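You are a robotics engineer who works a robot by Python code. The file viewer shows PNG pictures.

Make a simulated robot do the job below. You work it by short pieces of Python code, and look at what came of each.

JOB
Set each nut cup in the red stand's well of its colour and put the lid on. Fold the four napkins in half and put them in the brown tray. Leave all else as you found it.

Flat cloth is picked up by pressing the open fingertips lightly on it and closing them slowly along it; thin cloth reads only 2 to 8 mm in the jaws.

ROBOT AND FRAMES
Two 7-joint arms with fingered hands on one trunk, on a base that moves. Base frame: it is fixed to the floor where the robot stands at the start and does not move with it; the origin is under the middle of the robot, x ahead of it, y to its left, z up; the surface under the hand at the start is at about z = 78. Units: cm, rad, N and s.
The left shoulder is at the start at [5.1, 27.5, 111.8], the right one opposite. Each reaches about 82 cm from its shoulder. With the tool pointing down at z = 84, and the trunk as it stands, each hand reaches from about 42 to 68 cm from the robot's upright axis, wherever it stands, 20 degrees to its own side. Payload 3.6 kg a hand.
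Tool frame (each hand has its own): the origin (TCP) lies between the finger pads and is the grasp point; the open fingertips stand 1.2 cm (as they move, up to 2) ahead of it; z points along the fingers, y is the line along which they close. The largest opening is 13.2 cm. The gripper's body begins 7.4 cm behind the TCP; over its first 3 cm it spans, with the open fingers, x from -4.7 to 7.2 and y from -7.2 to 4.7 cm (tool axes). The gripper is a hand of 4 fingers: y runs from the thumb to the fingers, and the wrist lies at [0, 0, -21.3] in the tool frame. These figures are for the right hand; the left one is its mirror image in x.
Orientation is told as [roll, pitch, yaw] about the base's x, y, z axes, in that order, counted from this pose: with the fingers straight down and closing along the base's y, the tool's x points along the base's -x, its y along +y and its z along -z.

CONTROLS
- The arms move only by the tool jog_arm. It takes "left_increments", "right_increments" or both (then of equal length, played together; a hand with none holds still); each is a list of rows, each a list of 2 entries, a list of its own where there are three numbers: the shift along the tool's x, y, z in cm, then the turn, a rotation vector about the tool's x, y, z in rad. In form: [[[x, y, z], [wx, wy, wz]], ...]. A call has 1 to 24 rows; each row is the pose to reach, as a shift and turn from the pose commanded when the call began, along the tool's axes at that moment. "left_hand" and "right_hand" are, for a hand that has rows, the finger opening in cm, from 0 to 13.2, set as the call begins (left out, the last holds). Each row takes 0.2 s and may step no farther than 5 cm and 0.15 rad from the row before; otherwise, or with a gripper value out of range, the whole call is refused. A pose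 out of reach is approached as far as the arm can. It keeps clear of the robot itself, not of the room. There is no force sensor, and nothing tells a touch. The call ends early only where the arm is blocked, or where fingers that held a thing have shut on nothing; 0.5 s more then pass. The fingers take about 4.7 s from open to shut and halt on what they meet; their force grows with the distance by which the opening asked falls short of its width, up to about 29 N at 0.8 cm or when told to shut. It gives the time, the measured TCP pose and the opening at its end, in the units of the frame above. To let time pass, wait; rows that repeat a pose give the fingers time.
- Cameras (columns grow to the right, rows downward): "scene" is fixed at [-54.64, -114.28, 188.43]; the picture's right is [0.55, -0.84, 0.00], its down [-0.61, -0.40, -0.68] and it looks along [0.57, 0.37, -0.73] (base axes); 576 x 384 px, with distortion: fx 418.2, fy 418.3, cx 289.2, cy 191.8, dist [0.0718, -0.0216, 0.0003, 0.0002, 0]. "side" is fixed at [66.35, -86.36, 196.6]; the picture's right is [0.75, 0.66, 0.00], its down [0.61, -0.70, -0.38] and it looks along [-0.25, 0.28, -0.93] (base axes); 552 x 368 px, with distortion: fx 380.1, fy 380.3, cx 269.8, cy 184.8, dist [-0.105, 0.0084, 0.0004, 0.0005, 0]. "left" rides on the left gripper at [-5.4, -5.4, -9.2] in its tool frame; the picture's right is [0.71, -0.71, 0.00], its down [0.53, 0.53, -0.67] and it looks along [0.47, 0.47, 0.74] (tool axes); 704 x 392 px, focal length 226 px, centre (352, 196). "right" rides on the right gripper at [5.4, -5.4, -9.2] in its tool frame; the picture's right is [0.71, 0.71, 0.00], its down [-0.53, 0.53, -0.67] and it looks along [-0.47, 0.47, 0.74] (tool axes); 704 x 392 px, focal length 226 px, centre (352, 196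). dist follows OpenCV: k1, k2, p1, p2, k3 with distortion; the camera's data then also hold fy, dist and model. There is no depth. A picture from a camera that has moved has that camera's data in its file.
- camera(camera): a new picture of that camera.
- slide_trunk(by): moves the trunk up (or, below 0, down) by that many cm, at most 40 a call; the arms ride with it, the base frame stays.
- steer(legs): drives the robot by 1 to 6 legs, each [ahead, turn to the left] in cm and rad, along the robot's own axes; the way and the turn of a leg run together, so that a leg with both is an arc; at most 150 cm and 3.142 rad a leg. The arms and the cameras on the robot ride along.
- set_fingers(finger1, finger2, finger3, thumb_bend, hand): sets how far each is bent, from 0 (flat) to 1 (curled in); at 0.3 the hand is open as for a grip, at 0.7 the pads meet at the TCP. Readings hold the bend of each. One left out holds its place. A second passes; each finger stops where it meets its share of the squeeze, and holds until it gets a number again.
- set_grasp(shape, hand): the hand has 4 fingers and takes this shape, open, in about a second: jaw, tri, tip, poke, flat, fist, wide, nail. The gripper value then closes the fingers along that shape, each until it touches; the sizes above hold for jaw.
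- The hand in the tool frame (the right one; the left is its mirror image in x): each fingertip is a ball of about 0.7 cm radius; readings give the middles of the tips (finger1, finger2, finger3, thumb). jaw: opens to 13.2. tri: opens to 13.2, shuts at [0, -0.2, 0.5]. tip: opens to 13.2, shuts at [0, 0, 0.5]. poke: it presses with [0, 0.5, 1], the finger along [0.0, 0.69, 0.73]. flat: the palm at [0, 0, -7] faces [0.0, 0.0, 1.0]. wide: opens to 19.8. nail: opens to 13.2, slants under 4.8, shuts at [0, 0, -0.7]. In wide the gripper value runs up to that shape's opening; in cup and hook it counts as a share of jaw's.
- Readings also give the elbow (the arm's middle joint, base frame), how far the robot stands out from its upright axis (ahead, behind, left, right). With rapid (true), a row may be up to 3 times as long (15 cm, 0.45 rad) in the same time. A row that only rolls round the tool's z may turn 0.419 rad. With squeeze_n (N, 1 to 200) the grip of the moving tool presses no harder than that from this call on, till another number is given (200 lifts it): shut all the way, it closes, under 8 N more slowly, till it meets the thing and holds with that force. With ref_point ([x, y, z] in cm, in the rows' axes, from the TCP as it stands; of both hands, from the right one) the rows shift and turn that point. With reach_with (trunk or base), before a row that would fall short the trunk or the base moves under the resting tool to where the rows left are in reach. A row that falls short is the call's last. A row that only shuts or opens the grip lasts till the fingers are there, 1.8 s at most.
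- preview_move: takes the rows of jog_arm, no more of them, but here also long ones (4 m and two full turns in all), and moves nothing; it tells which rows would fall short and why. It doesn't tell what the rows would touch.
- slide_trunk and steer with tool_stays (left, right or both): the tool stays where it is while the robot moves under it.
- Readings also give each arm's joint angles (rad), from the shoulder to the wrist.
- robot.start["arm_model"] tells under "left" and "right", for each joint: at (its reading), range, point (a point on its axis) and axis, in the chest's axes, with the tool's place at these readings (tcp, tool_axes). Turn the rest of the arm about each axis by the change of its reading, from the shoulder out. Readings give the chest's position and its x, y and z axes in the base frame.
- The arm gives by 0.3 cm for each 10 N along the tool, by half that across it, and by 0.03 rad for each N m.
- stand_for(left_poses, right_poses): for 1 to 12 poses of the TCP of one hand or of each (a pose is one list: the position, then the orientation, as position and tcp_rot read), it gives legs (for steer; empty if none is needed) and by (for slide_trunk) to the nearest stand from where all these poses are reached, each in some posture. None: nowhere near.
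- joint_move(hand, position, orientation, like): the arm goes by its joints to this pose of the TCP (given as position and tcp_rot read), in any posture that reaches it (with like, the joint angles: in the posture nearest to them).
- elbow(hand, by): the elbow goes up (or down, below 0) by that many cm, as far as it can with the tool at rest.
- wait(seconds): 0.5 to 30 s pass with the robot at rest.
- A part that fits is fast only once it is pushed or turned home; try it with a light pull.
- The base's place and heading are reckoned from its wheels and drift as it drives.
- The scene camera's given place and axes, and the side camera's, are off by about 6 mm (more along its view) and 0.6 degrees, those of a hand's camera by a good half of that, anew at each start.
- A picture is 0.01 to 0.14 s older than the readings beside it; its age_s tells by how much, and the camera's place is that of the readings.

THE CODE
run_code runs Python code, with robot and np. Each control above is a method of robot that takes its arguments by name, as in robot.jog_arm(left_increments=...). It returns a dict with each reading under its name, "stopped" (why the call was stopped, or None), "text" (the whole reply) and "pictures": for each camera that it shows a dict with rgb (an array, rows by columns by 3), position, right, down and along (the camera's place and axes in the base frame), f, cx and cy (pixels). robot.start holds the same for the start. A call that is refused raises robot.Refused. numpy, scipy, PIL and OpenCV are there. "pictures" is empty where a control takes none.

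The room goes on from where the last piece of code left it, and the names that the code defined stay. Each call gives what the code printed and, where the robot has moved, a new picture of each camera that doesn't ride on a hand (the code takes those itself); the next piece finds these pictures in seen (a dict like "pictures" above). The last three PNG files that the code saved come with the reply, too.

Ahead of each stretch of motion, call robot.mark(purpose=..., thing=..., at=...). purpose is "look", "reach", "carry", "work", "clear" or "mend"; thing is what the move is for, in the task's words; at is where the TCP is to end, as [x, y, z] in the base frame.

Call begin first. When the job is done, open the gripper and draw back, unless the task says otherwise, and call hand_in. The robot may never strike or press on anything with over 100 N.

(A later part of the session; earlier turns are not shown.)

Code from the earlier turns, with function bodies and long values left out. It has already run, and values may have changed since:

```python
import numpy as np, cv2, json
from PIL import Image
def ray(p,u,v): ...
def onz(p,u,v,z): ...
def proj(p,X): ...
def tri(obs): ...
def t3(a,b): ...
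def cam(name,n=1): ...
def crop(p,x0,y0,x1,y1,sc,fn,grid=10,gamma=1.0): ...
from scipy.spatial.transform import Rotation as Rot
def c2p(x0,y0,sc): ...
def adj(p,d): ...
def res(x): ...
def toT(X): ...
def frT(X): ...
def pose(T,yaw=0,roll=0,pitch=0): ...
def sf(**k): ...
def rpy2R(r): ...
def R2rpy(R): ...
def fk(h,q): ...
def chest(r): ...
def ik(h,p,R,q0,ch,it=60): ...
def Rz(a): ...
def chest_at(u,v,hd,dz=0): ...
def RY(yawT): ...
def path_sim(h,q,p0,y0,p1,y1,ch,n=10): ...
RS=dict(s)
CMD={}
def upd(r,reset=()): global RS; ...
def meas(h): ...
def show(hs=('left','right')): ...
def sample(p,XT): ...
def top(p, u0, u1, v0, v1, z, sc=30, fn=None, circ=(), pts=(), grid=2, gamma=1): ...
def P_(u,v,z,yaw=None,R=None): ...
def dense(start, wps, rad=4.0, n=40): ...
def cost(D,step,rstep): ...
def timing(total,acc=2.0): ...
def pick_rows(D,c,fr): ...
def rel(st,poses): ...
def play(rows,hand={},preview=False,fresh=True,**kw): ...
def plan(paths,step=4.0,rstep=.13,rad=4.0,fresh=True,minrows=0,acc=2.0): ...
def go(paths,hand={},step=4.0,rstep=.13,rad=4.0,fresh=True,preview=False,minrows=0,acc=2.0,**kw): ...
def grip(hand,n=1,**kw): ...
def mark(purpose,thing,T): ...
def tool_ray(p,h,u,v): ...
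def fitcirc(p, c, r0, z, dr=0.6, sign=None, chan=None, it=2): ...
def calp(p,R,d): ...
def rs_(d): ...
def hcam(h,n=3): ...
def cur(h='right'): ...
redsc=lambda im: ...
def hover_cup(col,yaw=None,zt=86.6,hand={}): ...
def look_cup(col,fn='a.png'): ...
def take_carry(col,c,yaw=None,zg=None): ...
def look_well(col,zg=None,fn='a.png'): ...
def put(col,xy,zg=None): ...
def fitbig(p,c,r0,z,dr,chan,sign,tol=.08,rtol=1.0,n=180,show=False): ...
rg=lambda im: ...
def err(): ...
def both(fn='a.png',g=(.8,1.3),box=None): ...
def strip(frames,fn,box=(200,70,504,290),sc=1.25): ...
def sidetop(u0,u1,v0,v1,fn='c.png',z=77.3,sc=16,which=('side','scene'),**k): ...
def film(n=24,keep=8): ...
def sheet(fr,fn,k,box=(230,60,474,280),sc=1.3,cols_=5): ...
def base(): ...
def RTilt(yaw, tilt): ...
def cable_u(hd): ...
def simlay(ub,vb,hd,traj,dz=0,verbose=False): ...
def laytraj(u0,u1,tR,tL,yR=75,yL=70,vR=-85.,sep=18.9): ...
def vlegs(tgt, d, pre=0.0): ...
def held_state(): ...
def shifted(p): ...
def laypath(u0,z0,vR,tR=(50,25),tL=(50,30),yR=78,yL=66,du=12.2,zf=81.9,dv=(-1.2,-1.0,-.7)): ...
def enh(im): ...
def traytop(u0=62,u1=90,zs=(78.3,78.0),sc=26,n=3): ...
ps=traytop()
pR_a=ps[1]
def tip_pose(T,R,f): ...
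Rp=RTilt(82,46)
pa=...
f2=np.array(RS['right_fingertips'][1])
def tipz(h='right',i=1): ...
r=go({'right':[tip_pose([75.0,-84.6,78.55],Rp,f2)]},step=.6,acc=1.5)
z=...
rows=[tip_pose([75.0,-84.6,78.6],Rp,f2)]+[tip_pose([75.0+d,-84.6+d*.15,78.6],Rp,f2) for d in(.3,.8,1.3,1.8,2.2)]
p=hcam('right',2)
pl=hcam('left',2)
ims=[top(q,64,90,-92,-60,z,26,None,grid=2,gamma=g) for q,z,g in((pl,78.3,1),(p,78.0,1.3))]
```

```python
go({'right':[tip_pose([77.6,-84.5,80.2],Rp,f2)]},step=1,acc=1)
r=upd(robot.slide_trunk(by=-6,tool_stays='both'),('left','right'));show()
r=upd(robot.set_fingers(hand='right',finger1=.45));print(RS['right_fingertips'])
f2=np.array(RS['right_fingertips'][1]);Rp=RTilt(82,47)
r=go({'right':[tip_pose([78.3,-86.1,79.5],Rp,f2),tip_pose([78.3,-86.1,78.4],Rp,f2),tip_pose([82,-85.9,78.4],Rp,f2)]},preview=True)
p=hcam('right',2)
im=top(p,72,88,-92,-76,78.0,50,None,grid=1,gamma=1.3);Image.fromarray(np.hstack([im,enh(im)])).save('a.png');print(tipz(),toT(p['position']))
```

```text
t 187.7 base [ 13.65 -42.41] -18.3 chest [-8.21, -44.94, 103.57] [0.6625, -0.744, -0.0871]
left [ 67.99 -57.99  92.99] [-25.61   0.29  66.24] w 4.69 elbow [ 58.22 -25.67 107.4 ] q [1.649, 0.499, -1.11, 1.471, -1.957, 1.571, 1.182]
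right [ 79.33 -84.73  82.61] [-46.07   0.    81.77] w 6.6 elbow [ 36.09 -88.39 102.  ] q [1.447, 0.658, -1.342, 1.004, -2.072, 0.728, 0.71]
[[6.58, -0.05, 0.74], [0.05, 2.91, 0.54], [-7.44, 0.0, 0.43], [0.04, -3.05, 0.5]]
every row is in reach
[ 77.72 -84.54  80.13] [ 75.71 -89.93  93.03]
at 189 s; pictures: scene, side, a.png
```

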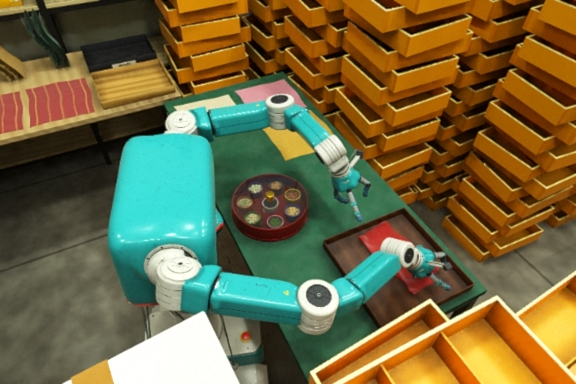

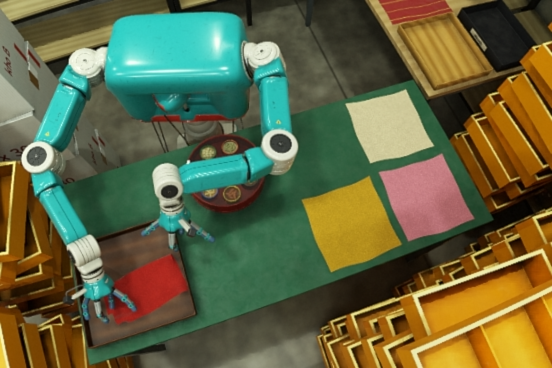

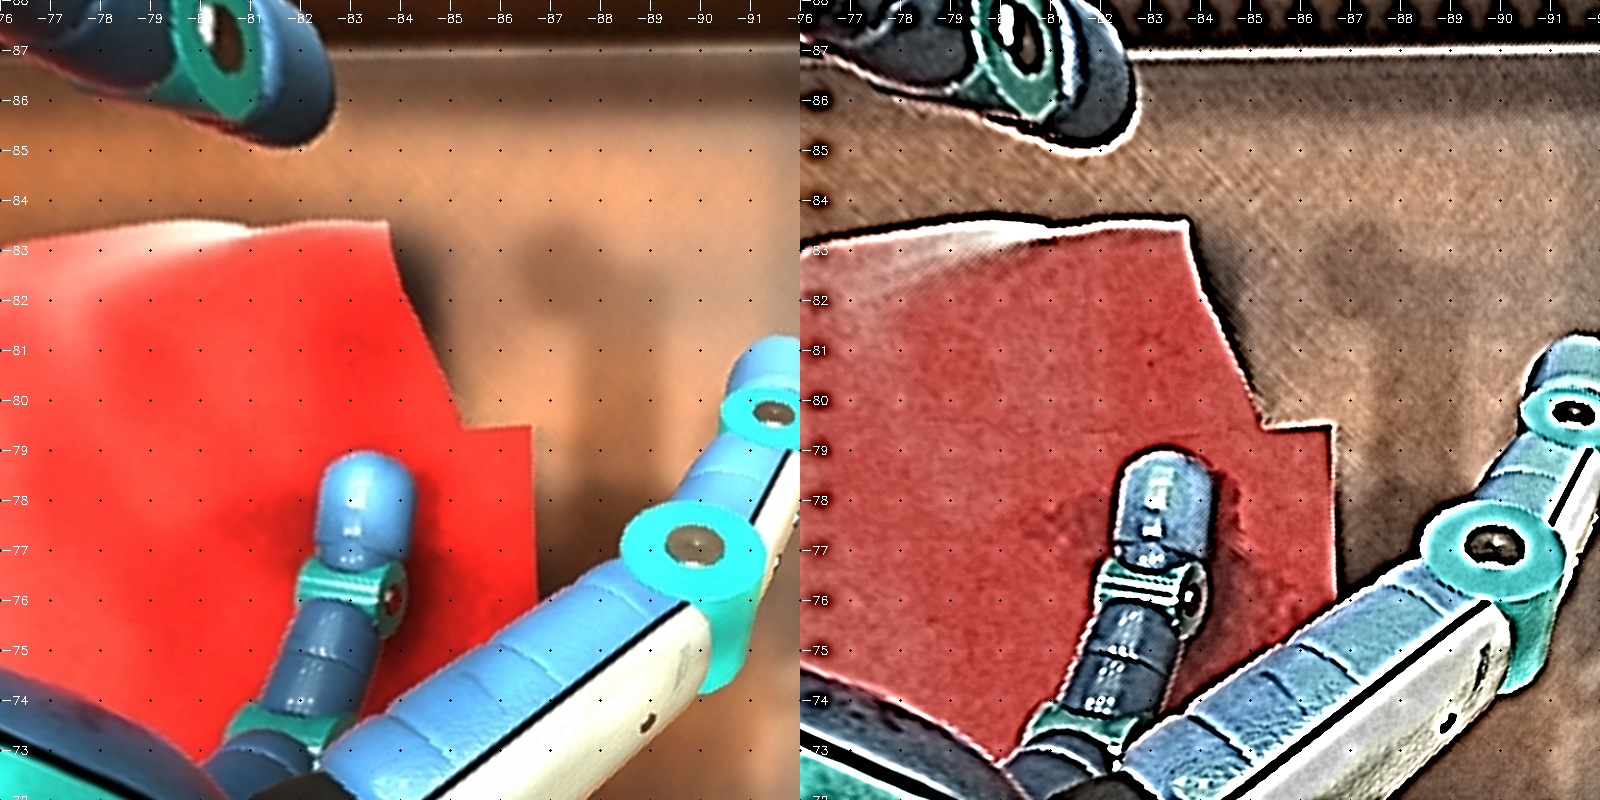

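```python
go({'right':[tip_pose([78.6,-86.45,79.7],Rp,f2),tip_pose([78.6,-86.45,78.38],Rp,f2)]},step=.7,rad=.6,acc=1.5)
print(tipz(),cur()-toT(CMD['right'][0]),RS['right_fingertips'])
p0=hcam('right',2)
rows=[tip_pose([78.6+d,-86.45,78.38],Rp,f2) for d in(.3,.8,1.3,1.8,2.0)]
play({'right':rows},fresh=False);print(tipz(),cur()-toT(CMD['right'][0]),RS['right_fingertips'][1])
p=hcam('right',2)
ims=[top(q,72,88,-92,-76,78.0,44,None,grid=1,gamma=1.3) for q in(p0,p)]
Image.fromarray(np.vstack([np.hstack(ims),np.hstack([enh(i) for i in ims])])).save('a.png')
```

```text
[ 78.62 -86.45  78.94] [-0.06 -0.02  0.33] [[5.24, 0.0, 0.58], [0.0, 2.69, 0.45], [-7.44, 0.0, 0.43], [0.04, -3.05, 0.5]]
[ 80.73 -86.53  79.19] [-0.14  0.01  0.37] [0.08, 2.4, 0.45]
at 192 s; pictures: scene, side, a.png
```

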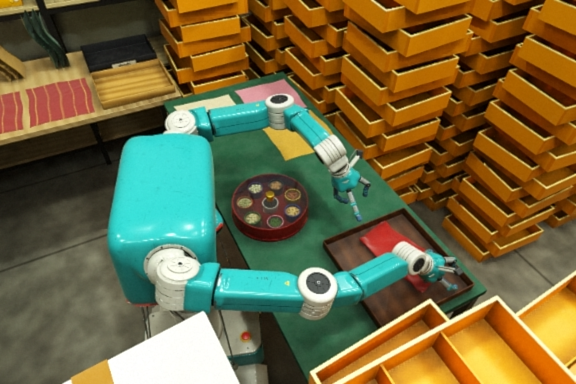

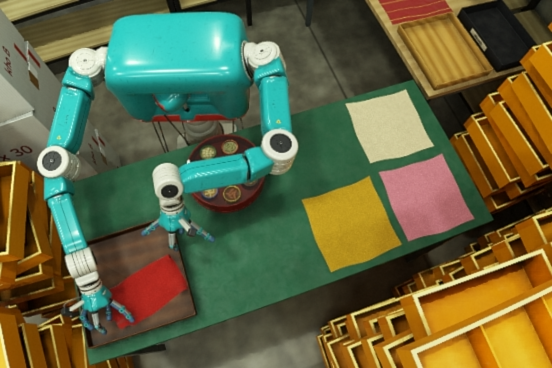

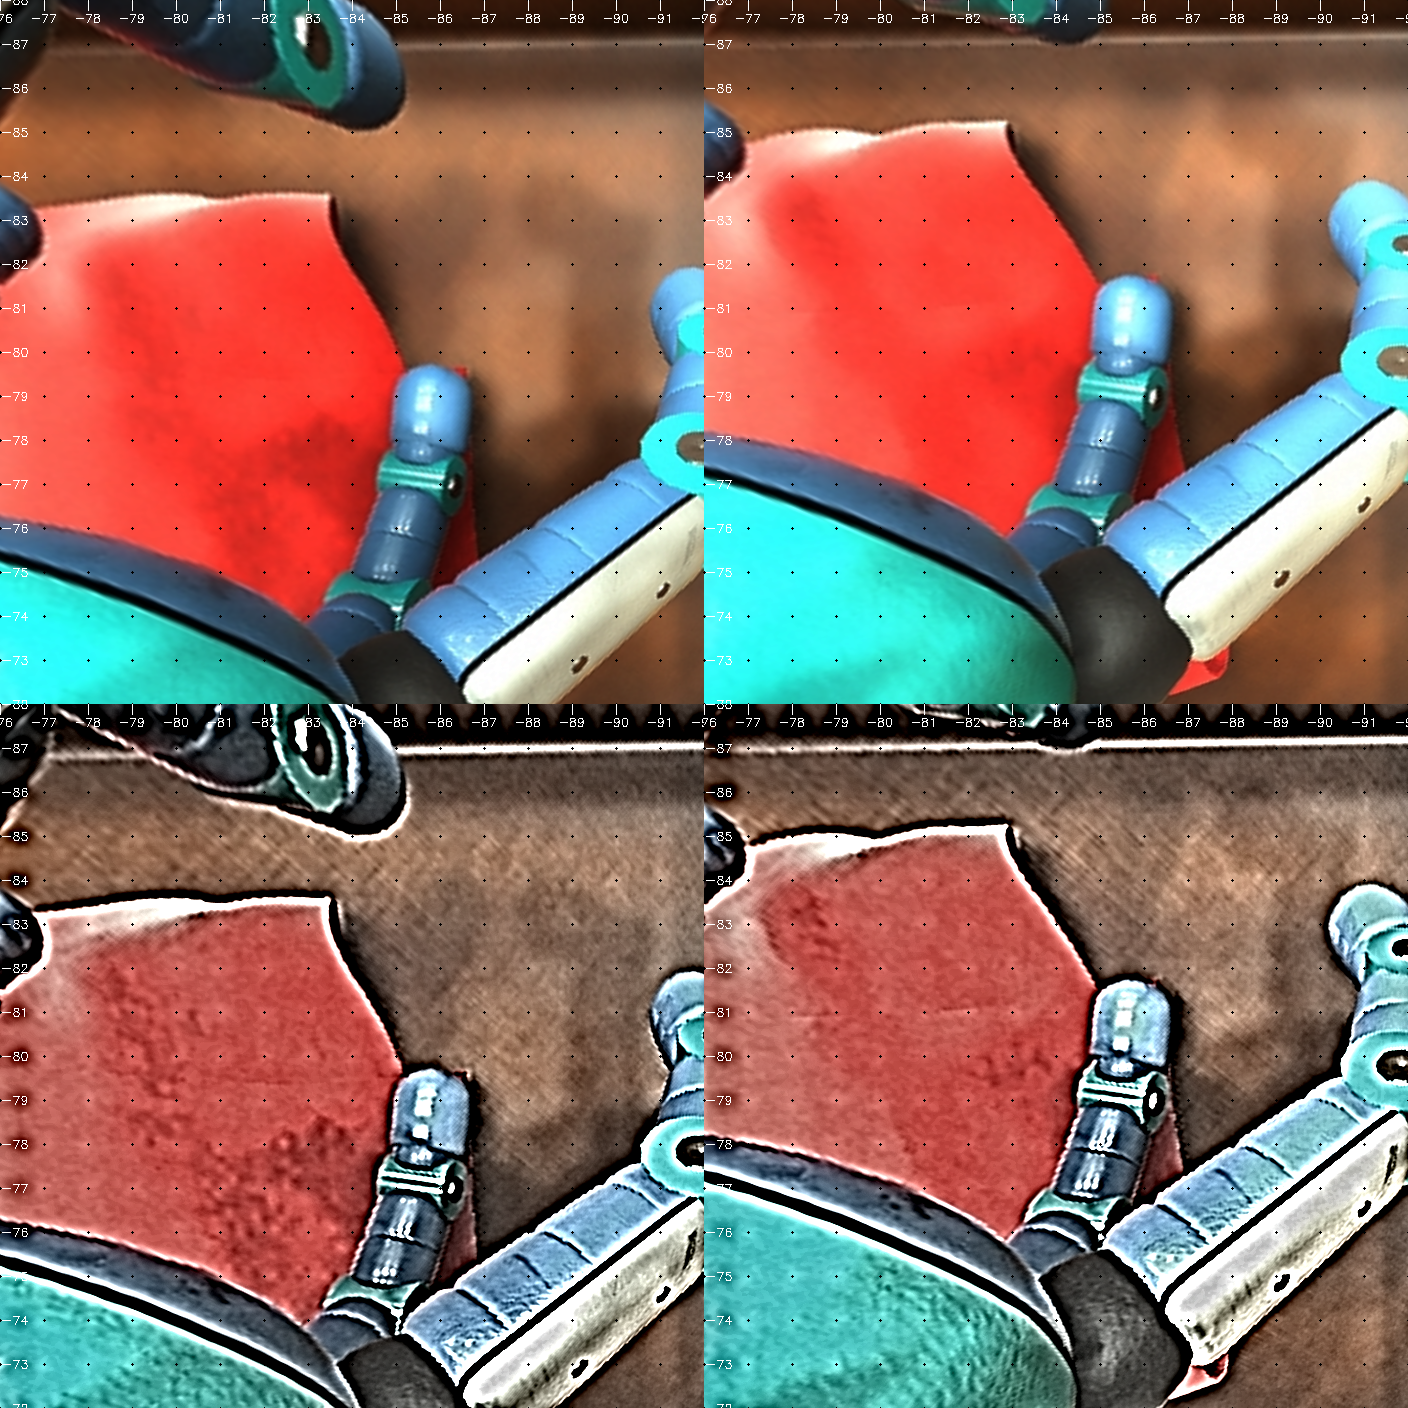

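```python
go({'right':[tip_pose([80.4,-86.4,81.5],Rp,f2)]},step=1.5,acc=1)
r=upd(robot.steer(legs=[[0,float(np.radians(21))]],tool_stays='right'),('left','right'));show()
r=upd(robot.set_fingers(hand='right',finger2=.47));print(RS['right_fingertips'])
f2=np.array([0,4.38,.5]);Rp=RTilt(88,30)
pa={'right':[tip_pose([80.6,-86.6,80.6],Rp,f2)]}
r=go({'right':pa['right']+[tip_pose([80.8,-86.6,78.4],Rp,f2),tip_pose([84.6,-86.6,78.4],Rp,f2)]},preview=True)
if 'every row' in r['text']:
    go(pa,step=2);show(['right']);print(RS['right_fingertips'],tipz())
    p=hcam('right',2)
    im=top(p,72,88,-92,-76,78.0,50,None,grid=1,gamma=1.3);Image.fromarray(np.hstack([im,enh(im)])).save('a.png');print(tipz(),toT(p['position']))
```

```text
t 196.9 base [ 13.54 -44.74] 2.5 chest [-8.83, -46.32, 103.35] [0.8844, -0.4582, -0.0888]
left [ 69.88 -37.49  92.97] [-25.78   0.23  87.16] w 4.69 elbow [ 48.98 -10.89 107.21] q [1.63, 0.565, -1.1, 1.532, -1.95, 1.573, 1.173]
right [ 82.   -86.69  83.63] [-47.38  -0.29  82.17] w 4.18 elbow [ 40.61 -96.28 104.81] q [1.248, 1.285, -1.302, 1.506, -2.236, 0.764, 1.049]
[[4.75, -0.08, 0.54], [-0.01, 4.35, 0.44], [-7.44, 0.0, 0.43], [0.04, -3.05, 0.5]]
every row is in reach
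t 199.5 base [ 13.54 -44.73] 2.5 chest [-8.83, -46.31, 103.35] [0.8845, -0.4581, -0.0888]
right [ 84.19 -86.62  83.19] [-30.08  -0.17  87.96] w 4.18 elbow [ 45.16 -91.7  104.9 ] q [1.37, 1.101, -1.299, 1.066, -1.679, 0.962, 0.398]
[[4.75, -0.08, 0.54], [0.09, 4.5, 0.6], [-7.44, 0.0, 0.43], [0.04, -3.05, 0.5]] [ 80.59 -86.58  80.42]
[ 80.59 -86.58  80.42] [ 84.12 -92.34  94.02]
at 199 s; pictures: scene, side, a.png
```

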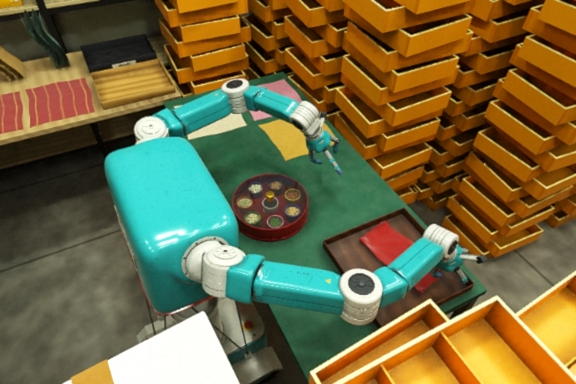

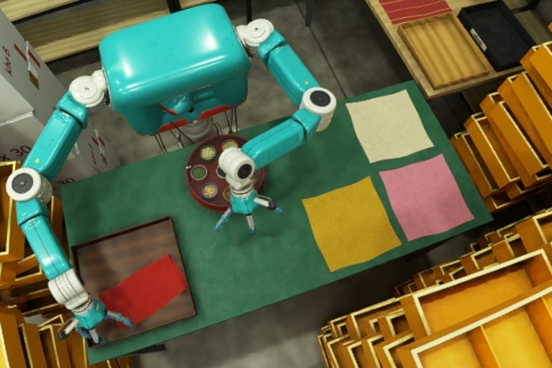

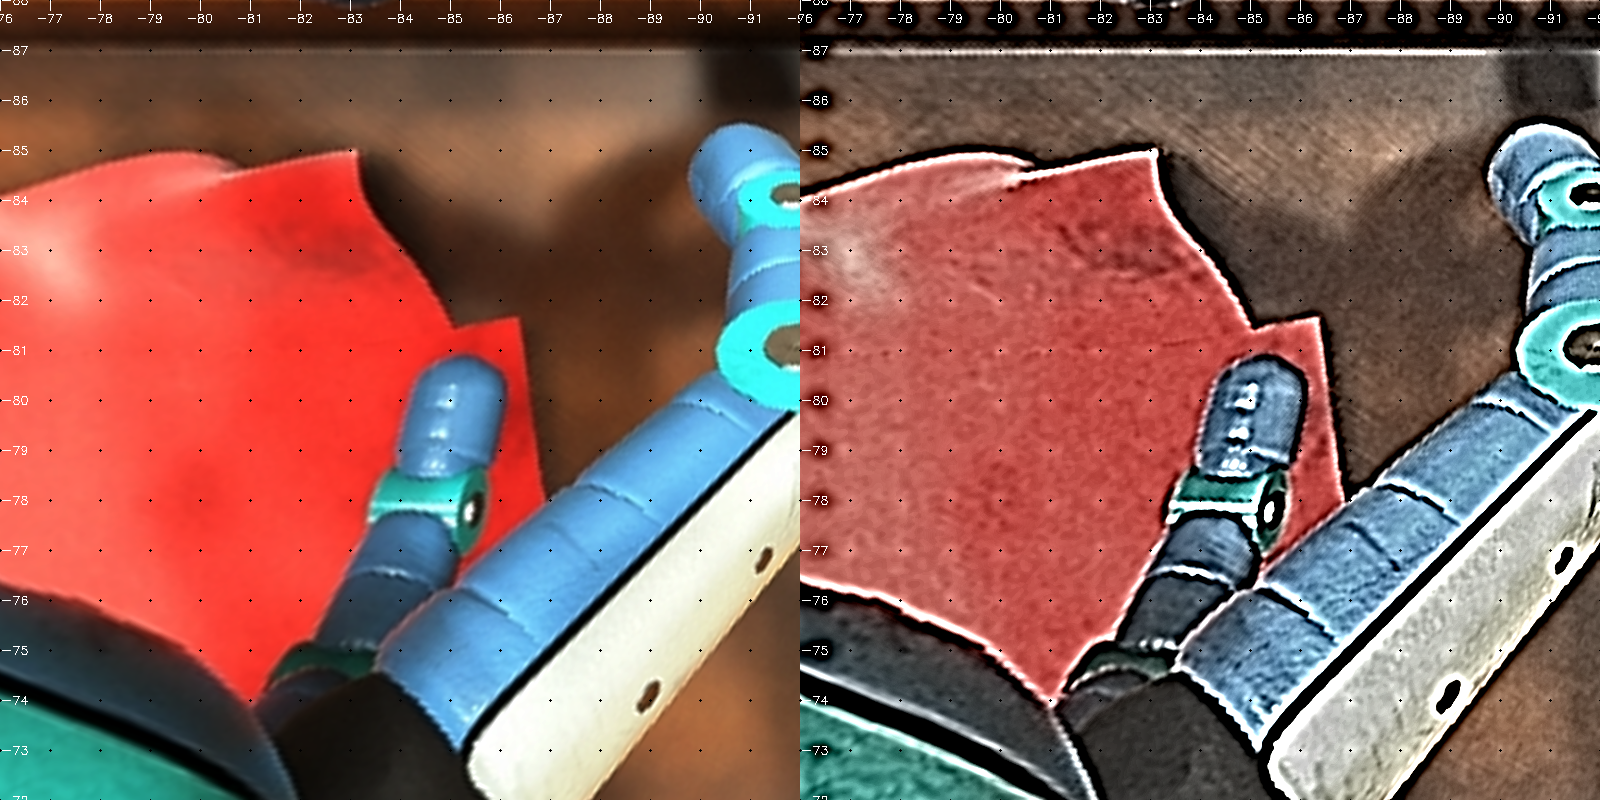

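```python
r=upd(robot.set_fingers(hand='right',finger2=.39));print(RS['right_fingertips'])
f2=np.array([0,5.75,.5]);Rp=RTilt(88,32)
go({'right':[tip_pose([80.9,-86.5,79.9],Rp,f2),tip_pose([80.95,-86.5,78.55],Rp,f2)]},step=.7,rad=.6,acc=1.5)
print(tipz(),cur()-toT(CMD['right'][0]),RS['right_fingertips'])
p0=hcam('right',2)
im=top(p0,72,88,-92,-76,78.0,50,None,grid=1,gamma=1.3);Image.fromarray(np.hstack([im,enh(im)])).save('a.png')
```

```text
[[4.75, -0.08, 0.54], [-0.02, 5.7, 0.65], [-7.44, 0.0, 0.43], [0.04, -3.05, 0.5]]
[ 80.96 -86.56  78.87] [-0.07 -0.04  0.17] [[4.75, -0.08, 0.54], [0.02, 5.6, 0.46], [-7.44, 0.0, 0.43], [0.04, -3.05, 0.5]]
at 202 s; pictures: scene, side, a.png
```

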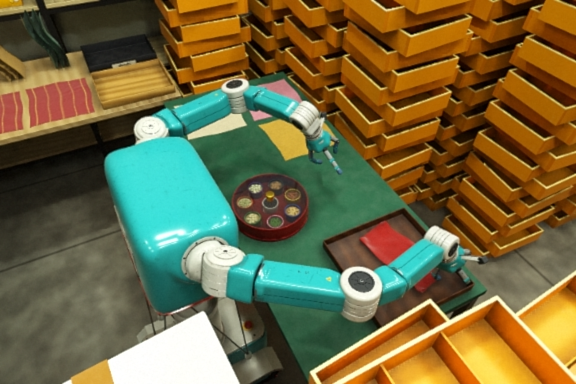

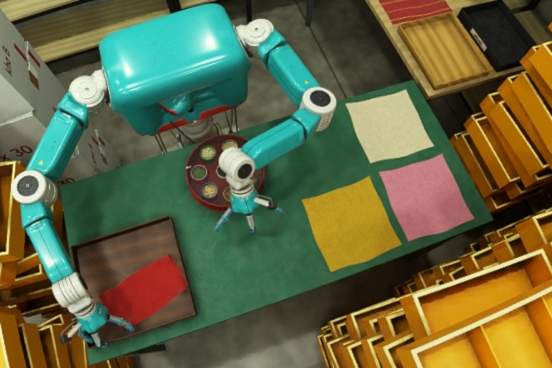

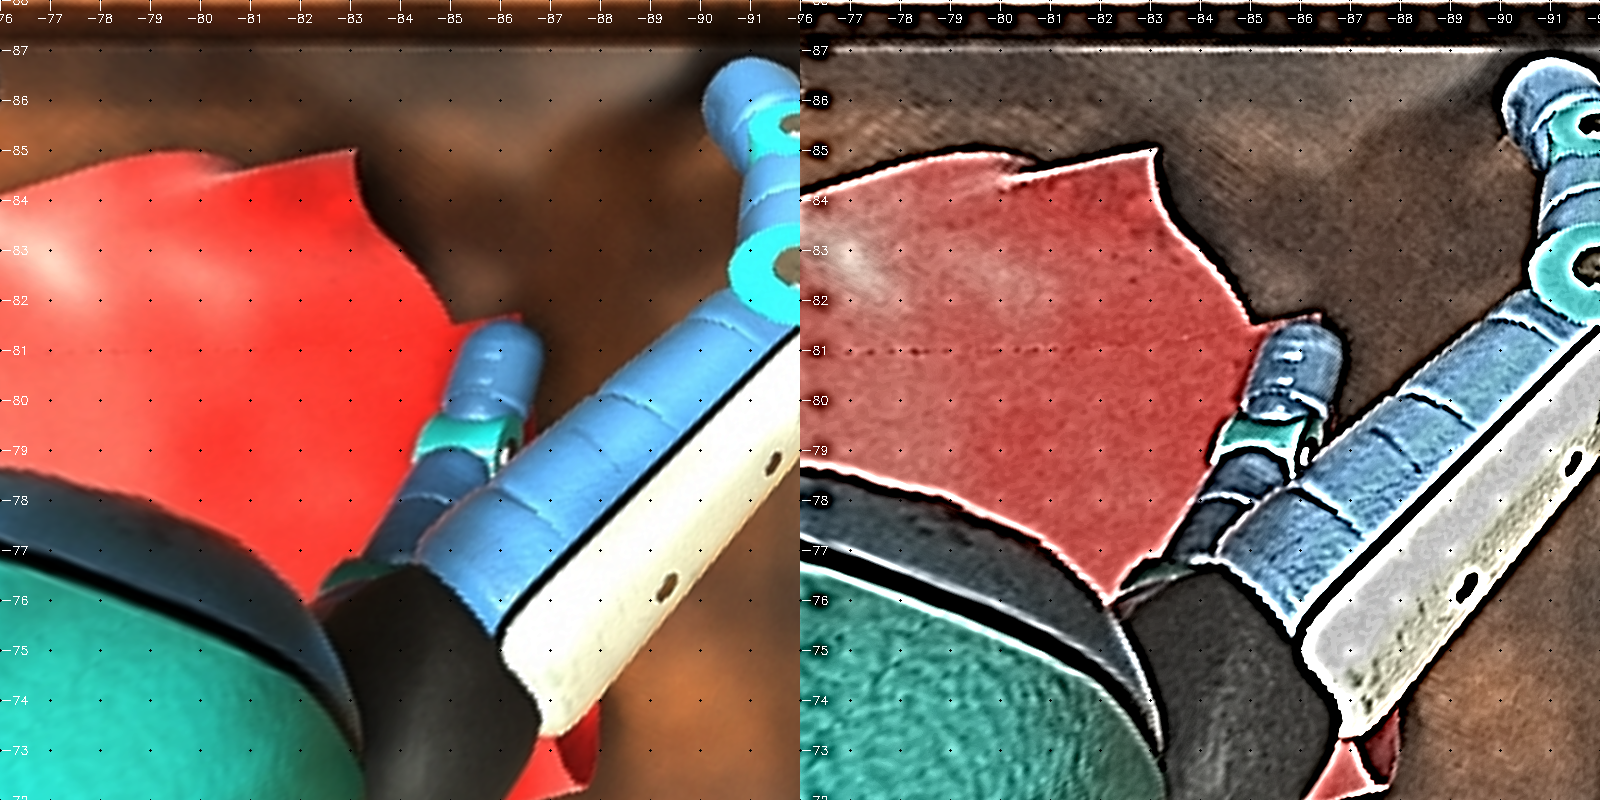

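```python
import inspect
show()
```

```text
t 201.8 base [ 13.54 -44.74] 2.5 chest [-8.85, -46.28, 103.35] [0.8844, -0.4582, -0.0884]
left [ 69.89 -37.47  92.97] [-25.78   0.23  87.16] w 4.69 elbow [ 48.99 -10.9  107.2 ] q [1.63, 0.564, -1.1, 1.531, -1.95, 1.573, 1.171]
right [ 85.49 -86.7   82.19] [-31.57   0.11  87.9 ] w 4.15 elbow [ 45.91 -90.81 104.  ] q [1.358, 1.056, -1.297, 0.995, -1.689, 0.918, 0.372]
at 202 s; pictures: none, as the robot has not moved
```

```python
ps=traytop(u0=62,u1=90)
both('b.png')
print(tipz())
```

```text
[ 80.96 -86.56  78.87]
at 202 s; pictures: a.png, b.png
```

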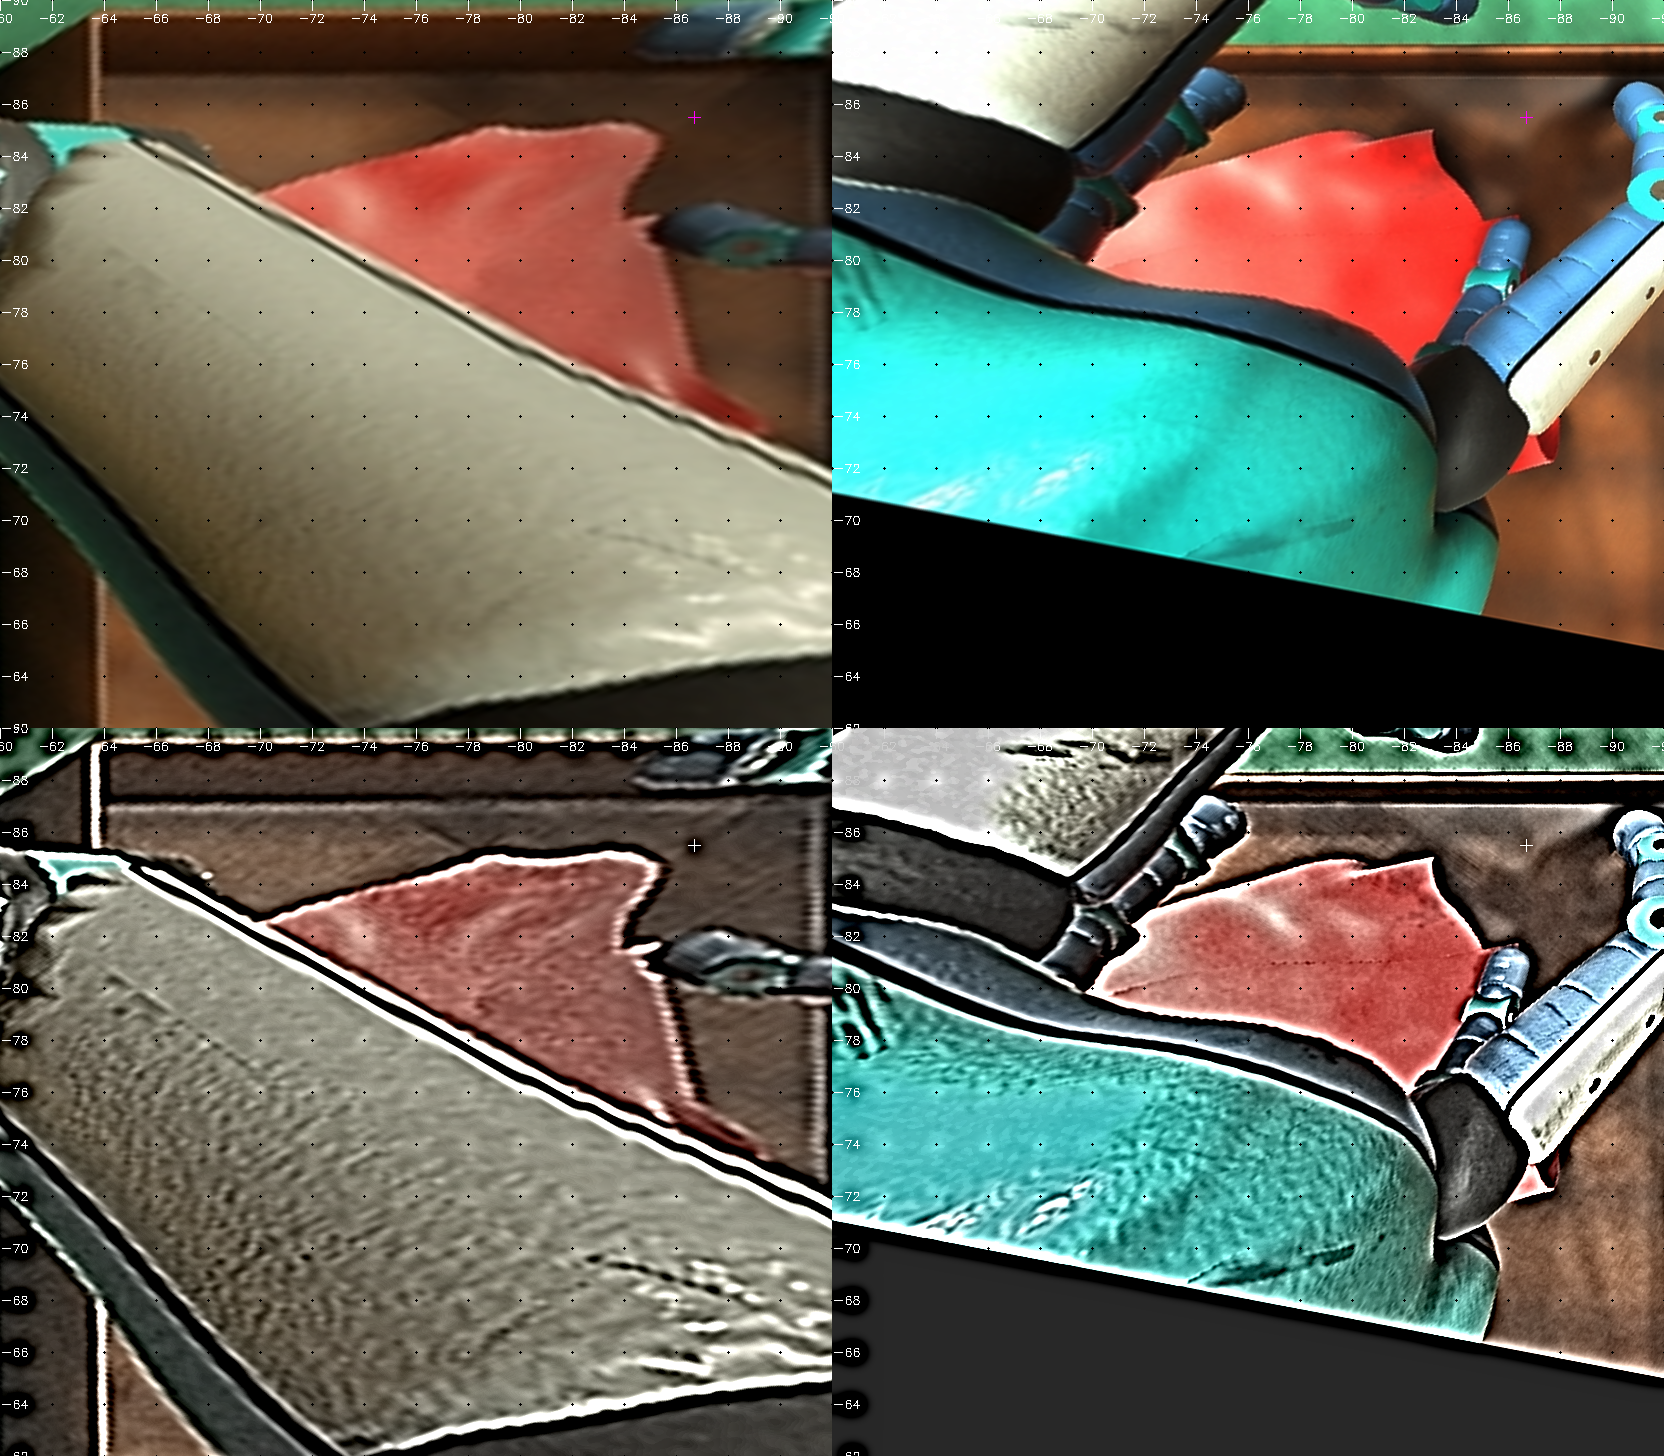

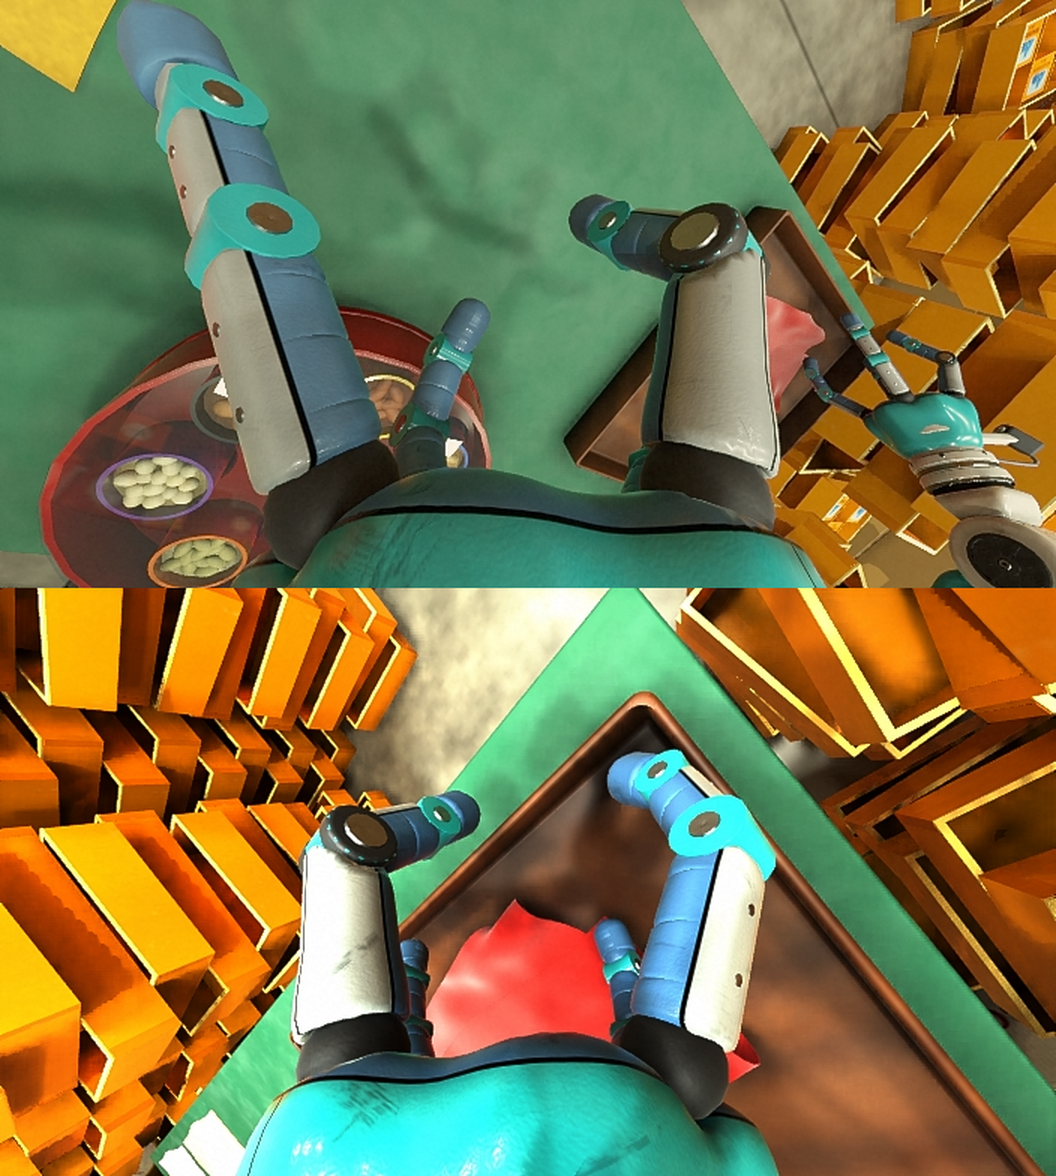

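```python
mark('mend','red napkin',toT(tip_pose([82.95,-86.5,78.55],Rp,f2)[0]))
r=play({'right':[tip_pose([80.95+d,-86.5,78.55],Rp,f2) for d in (.3,.8,1.4,1.8,2.0)]},fresh=False)
print(tipz());ps=traytop(u0=66,u1=90)
```

```text
[ 82.73 -86.49  78.99]
at 203 s; pictures: scene, side, a.png
```

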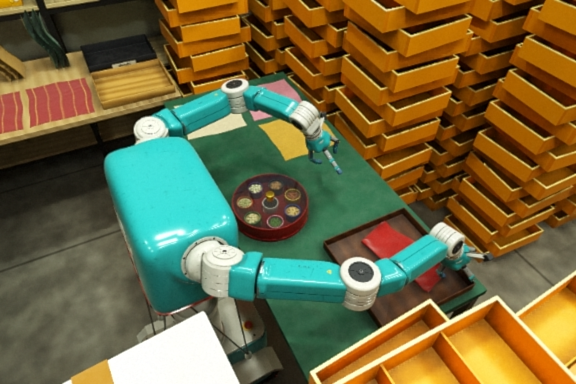

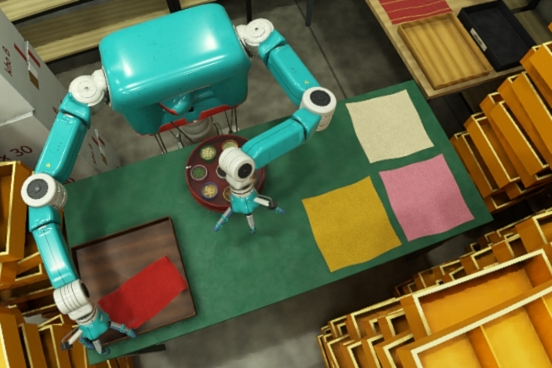

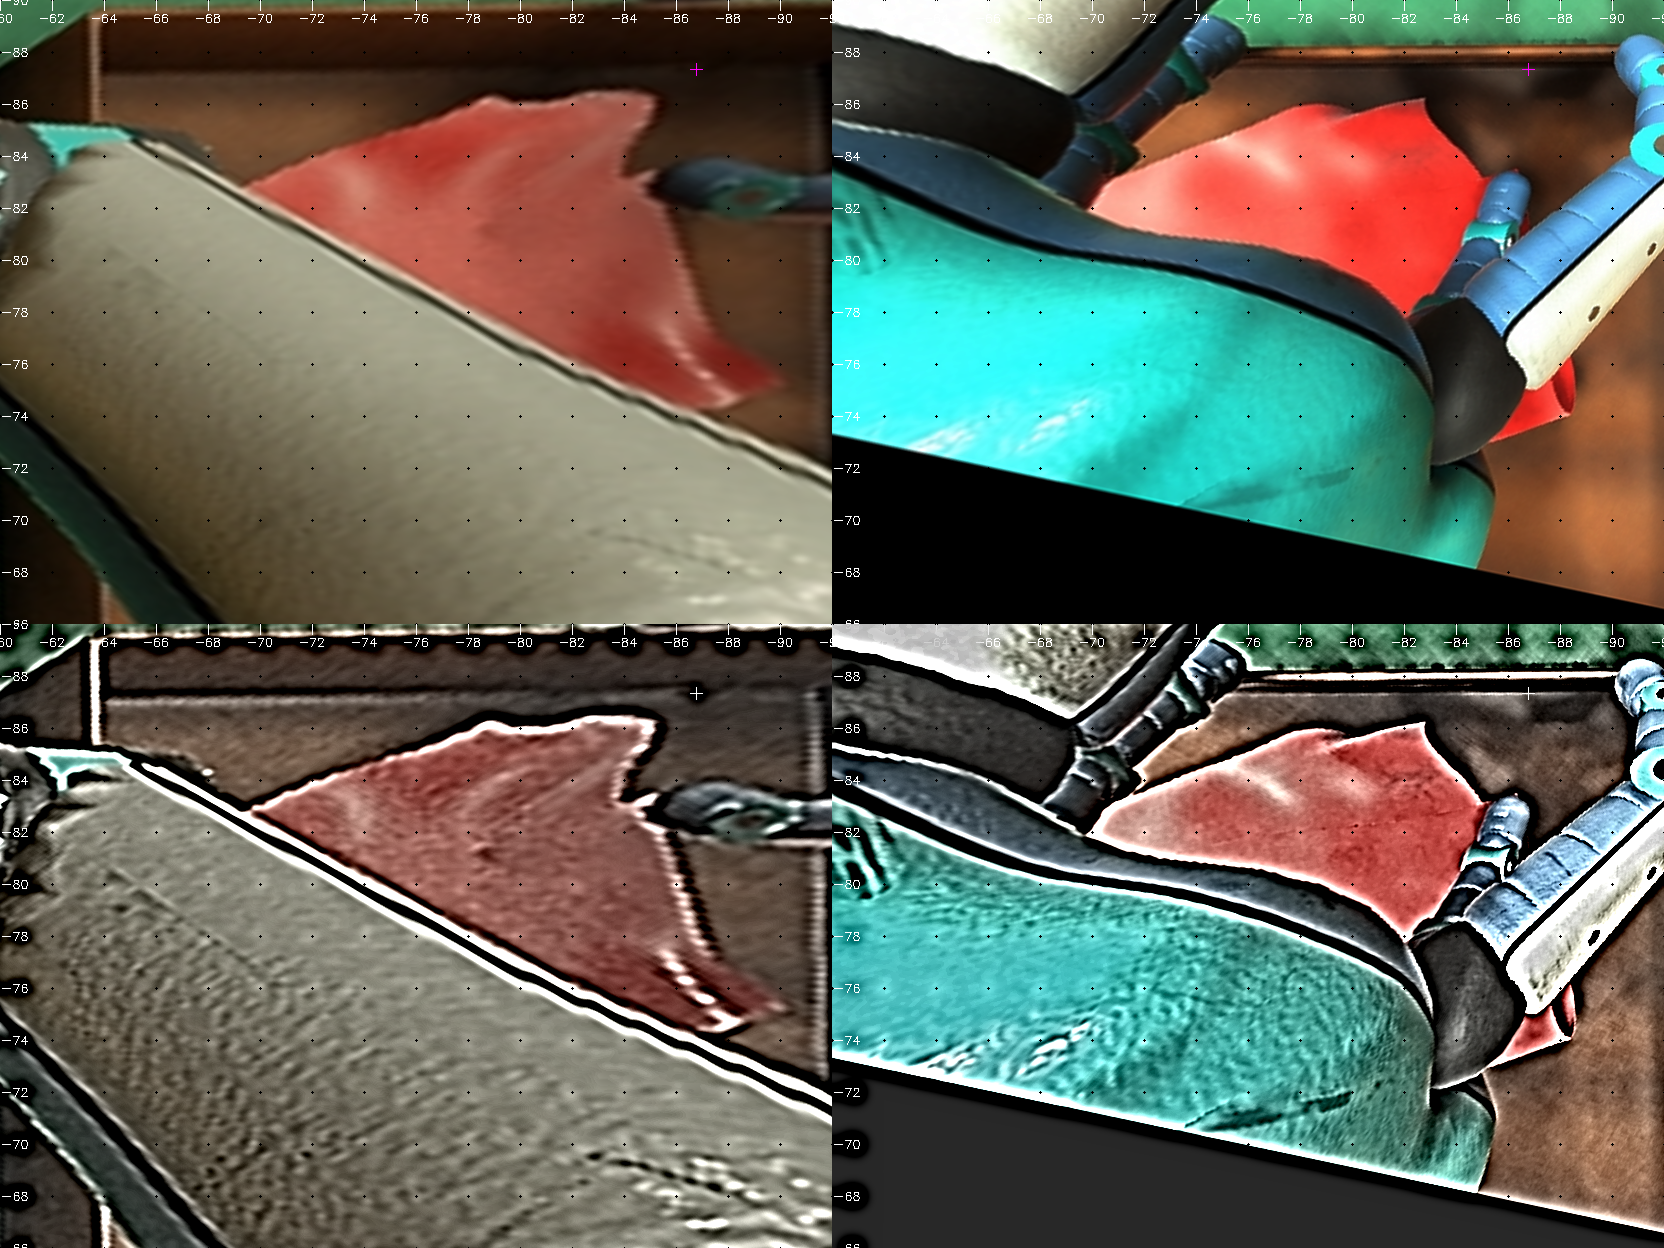

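```python
F=np.array(RS['right_fingertips']);print(F,RS.get('right_finger_bends'),[k for k in RS if 'right' in k]);print(np.array(RS['left_fingertips']))
for i in range(4): print(i,tipz('right',i))
fQ=F[1].copy();fB=F[2].copy();print('f2 used',f2)
def two_tip(Q,B,tilt):
    # rotation with the line fQ->fB along Q->B (table frame), the hand leaning back by tilt about this line
    a=(fB-fQ)/np.linalg.norm(fB-fQ);zt=np.array([0,0,1.]);b=zt-a*(zt@a);b/=np.linalg.norm(b);Mt=np.c_[a,b,np.cross(a,b)]
    A=frT(B)-frT(Q);A/=np.linalg.norm(A);dn=np.array([0,0,-1.]);dn=dn-A*(dn@A);dn/=np.linalg.norm(dn)
    fw=np.cross(A,[0,0,1.]);fw/=np.linalg.norm(fw)
    t=np.radians(tilt);Bv=dn*np.cos(t)+fw*np.sin(t);Mw=np.c_[A,Bv,np.cross(A,Bv)]
    return Mw@Mt.T
LQB=np.linalg.norm(fB-fQ);print('L',LQB)
Q0=toT(CMD['right'][0]+CMD['right'][1]@fQ);print('Q cmd',Q0)
def Bof(Q,ang,dz=0): return np.array(Q)+[np.sqrt(LQB**2-dz**2)*np.cos(np.radians(ang)),np.sqrt(LQB**2-dz**2)*np.sin(np.radians(ang)),dz]
for ang in (78,94):
    R=two_tip(Q0,Bof(Q0,ang),30);p=frT(Q0)-R@fQ
    print(ang,toT(p).round(1),[toT(p+R@f).round(1) for f in F],'wrist',toT(p-21.3*R[:,2]).round(1),'cam',toT(p+R@np.array([5.4,-5.4,-9.2])).round(1),np.degrees(Rot.from_matrix(CMD['right'][1].T@R).magnitude()))
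    play({'right':[(p,R)]},preview=True,fresh=False)
```

```text
[[ 4.75 -0.08  0.54]
 [-0.07  5.69  0.45]
 [-7.44  0.    0.43]
 [ 0.04 -3.05  0.5 ]] None ['right_position', 'right_tcp_rot', 'right_width', 'right_shape', 'right_bend', 'right_fingertips', 'right_joint angles', 'right_elbow', "right joints allow a turn about the tool's z of", 'stopped in row 6 (right hand)', 'stopped in row 2 (right hand)']
[[-9.47 -0.04 -0.78]
 [ 0.07  2.97  0.57]
 [ 9.68 -0.04 -0.94]
 [ 0.04 -2.99  0.43]]
0 [ 87.46 -91.52  81.99]
1 [ 82.73 -86.49  78.99]
2 [ 87.91 -79.33  81.93]
3 [ 90.19 -86.92  83.54]
f2 used [0.   5.75 0.5 ]
L 9.310929062129086
Q cmd [ 82.98 -86.43  78.62]
78 [ 87.3 -83.9  81.3] [array([ 89.3, -88.1,  82.3]), array([ 83. , -86.4,  78.6]), array([ 84.9, -77.3,  78.6]), array([ 90. , -82.6,  82.1])] wrist [ 76.9 -81.6  99.7] cam [ 89.  -85.2  93. ] 29.62222840215962
every row is in reach
94 [ 86.4 -82.8  81.3] [array([ 89.5, -86.3,  82.3]), array([ 83. , -86.4,  78.6]), array([ 82.3, -77.1,  78.6]), array([ 88.7, -80.8,  82.1])] wrist [ 75.8 -83.5  99.7] cam [ 88.5 -83.6  93. ] 42.958776577176664
every row is in reach
at 203 s; pictures: scene, side
```

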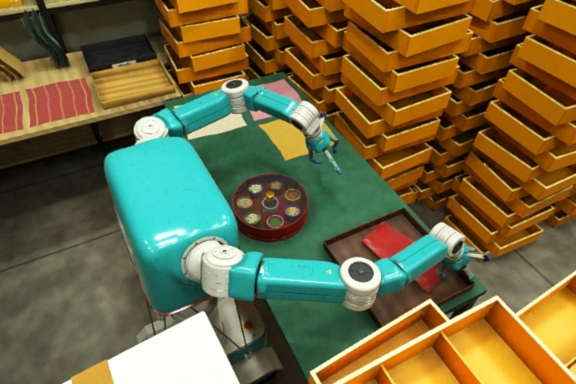

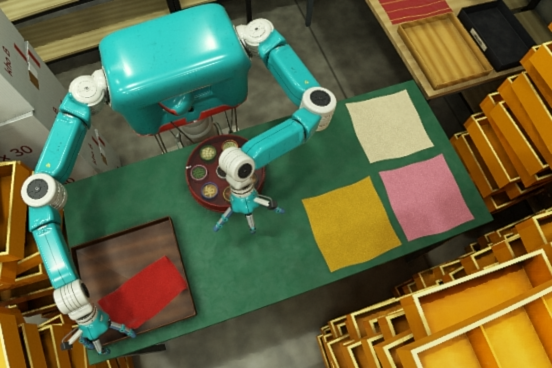

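```python
from scipy.spatial.transform import Slerp
Q1=np.array([82.85,-86.45,78.6])
R0=CMD['right'][1];Rm=two_tip(Q1,Bof(Q1,73,1.9),30);R1=two_tip(Q1,Bof(Q1,79,0),30)
sl=Slerp([0,.62,1],Rot.from_matrix([R0,Rm,R1]))
rows=[]
for s in (.08,.24,.44,.62,.78,.9,.97,1.):
    R=sl(s).as_matrix();Q=Q0+(Q1-Q0)*s;rows.append((frT(Q)-R@fQ,R));print(s,toT(rows[-1][0]+R@fB).round(2))
mark('mend','red napkin',toT(rows[-1][0]))
r=play({'right':rows},fresh=False)
print(tipz('right',1),tipz('right',2));show();ps=traytop(u0=66,u1=90);both('b.png');
```

```text
0.08 [ 87.75 -78.99  81.52]
0.24 [ 87.14 -78.55  81.24]
0.44 [ 86.33 -78.07  80.86]
0.62 [ 85.56 -77.73  80.51]
0.78 [ 85.19 -77.49  79.71]
0.9 [ 84.89 -77.37  79.11]
0.97 [ 84.71 -77.33  78.75]
1.0 [ 84.63 -77.31  78.6 ]
[ 88.28 -88.53  78.91] [ 80.91 -83.15  77.58]
t 205.3 base [ 13.54 -44.74] 2.5 chest [-8.84, -46.28, 103.34] [0.8844, -0.4584, -0.0884]
left [ 69.88 -37.46  92.94] [-25.78   0.29  87.16] w 4.69 elbow [ 48.97 -10.88 107.1 ] q [1.63, 0.564, -1.1, 1.531, -1.95, 1.573, 1.171]
right [ 87.15 -83.85  81.59] [-24.29  17.93 112.59] w 4.15 elbow [ 48.4  -86.73 103.9 ] q [1.426, 0.913, -1.361, 0.862, -1.751, 0.981, -0.084]
at 205 s; pictures: scene, side, a.png, b.png
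```

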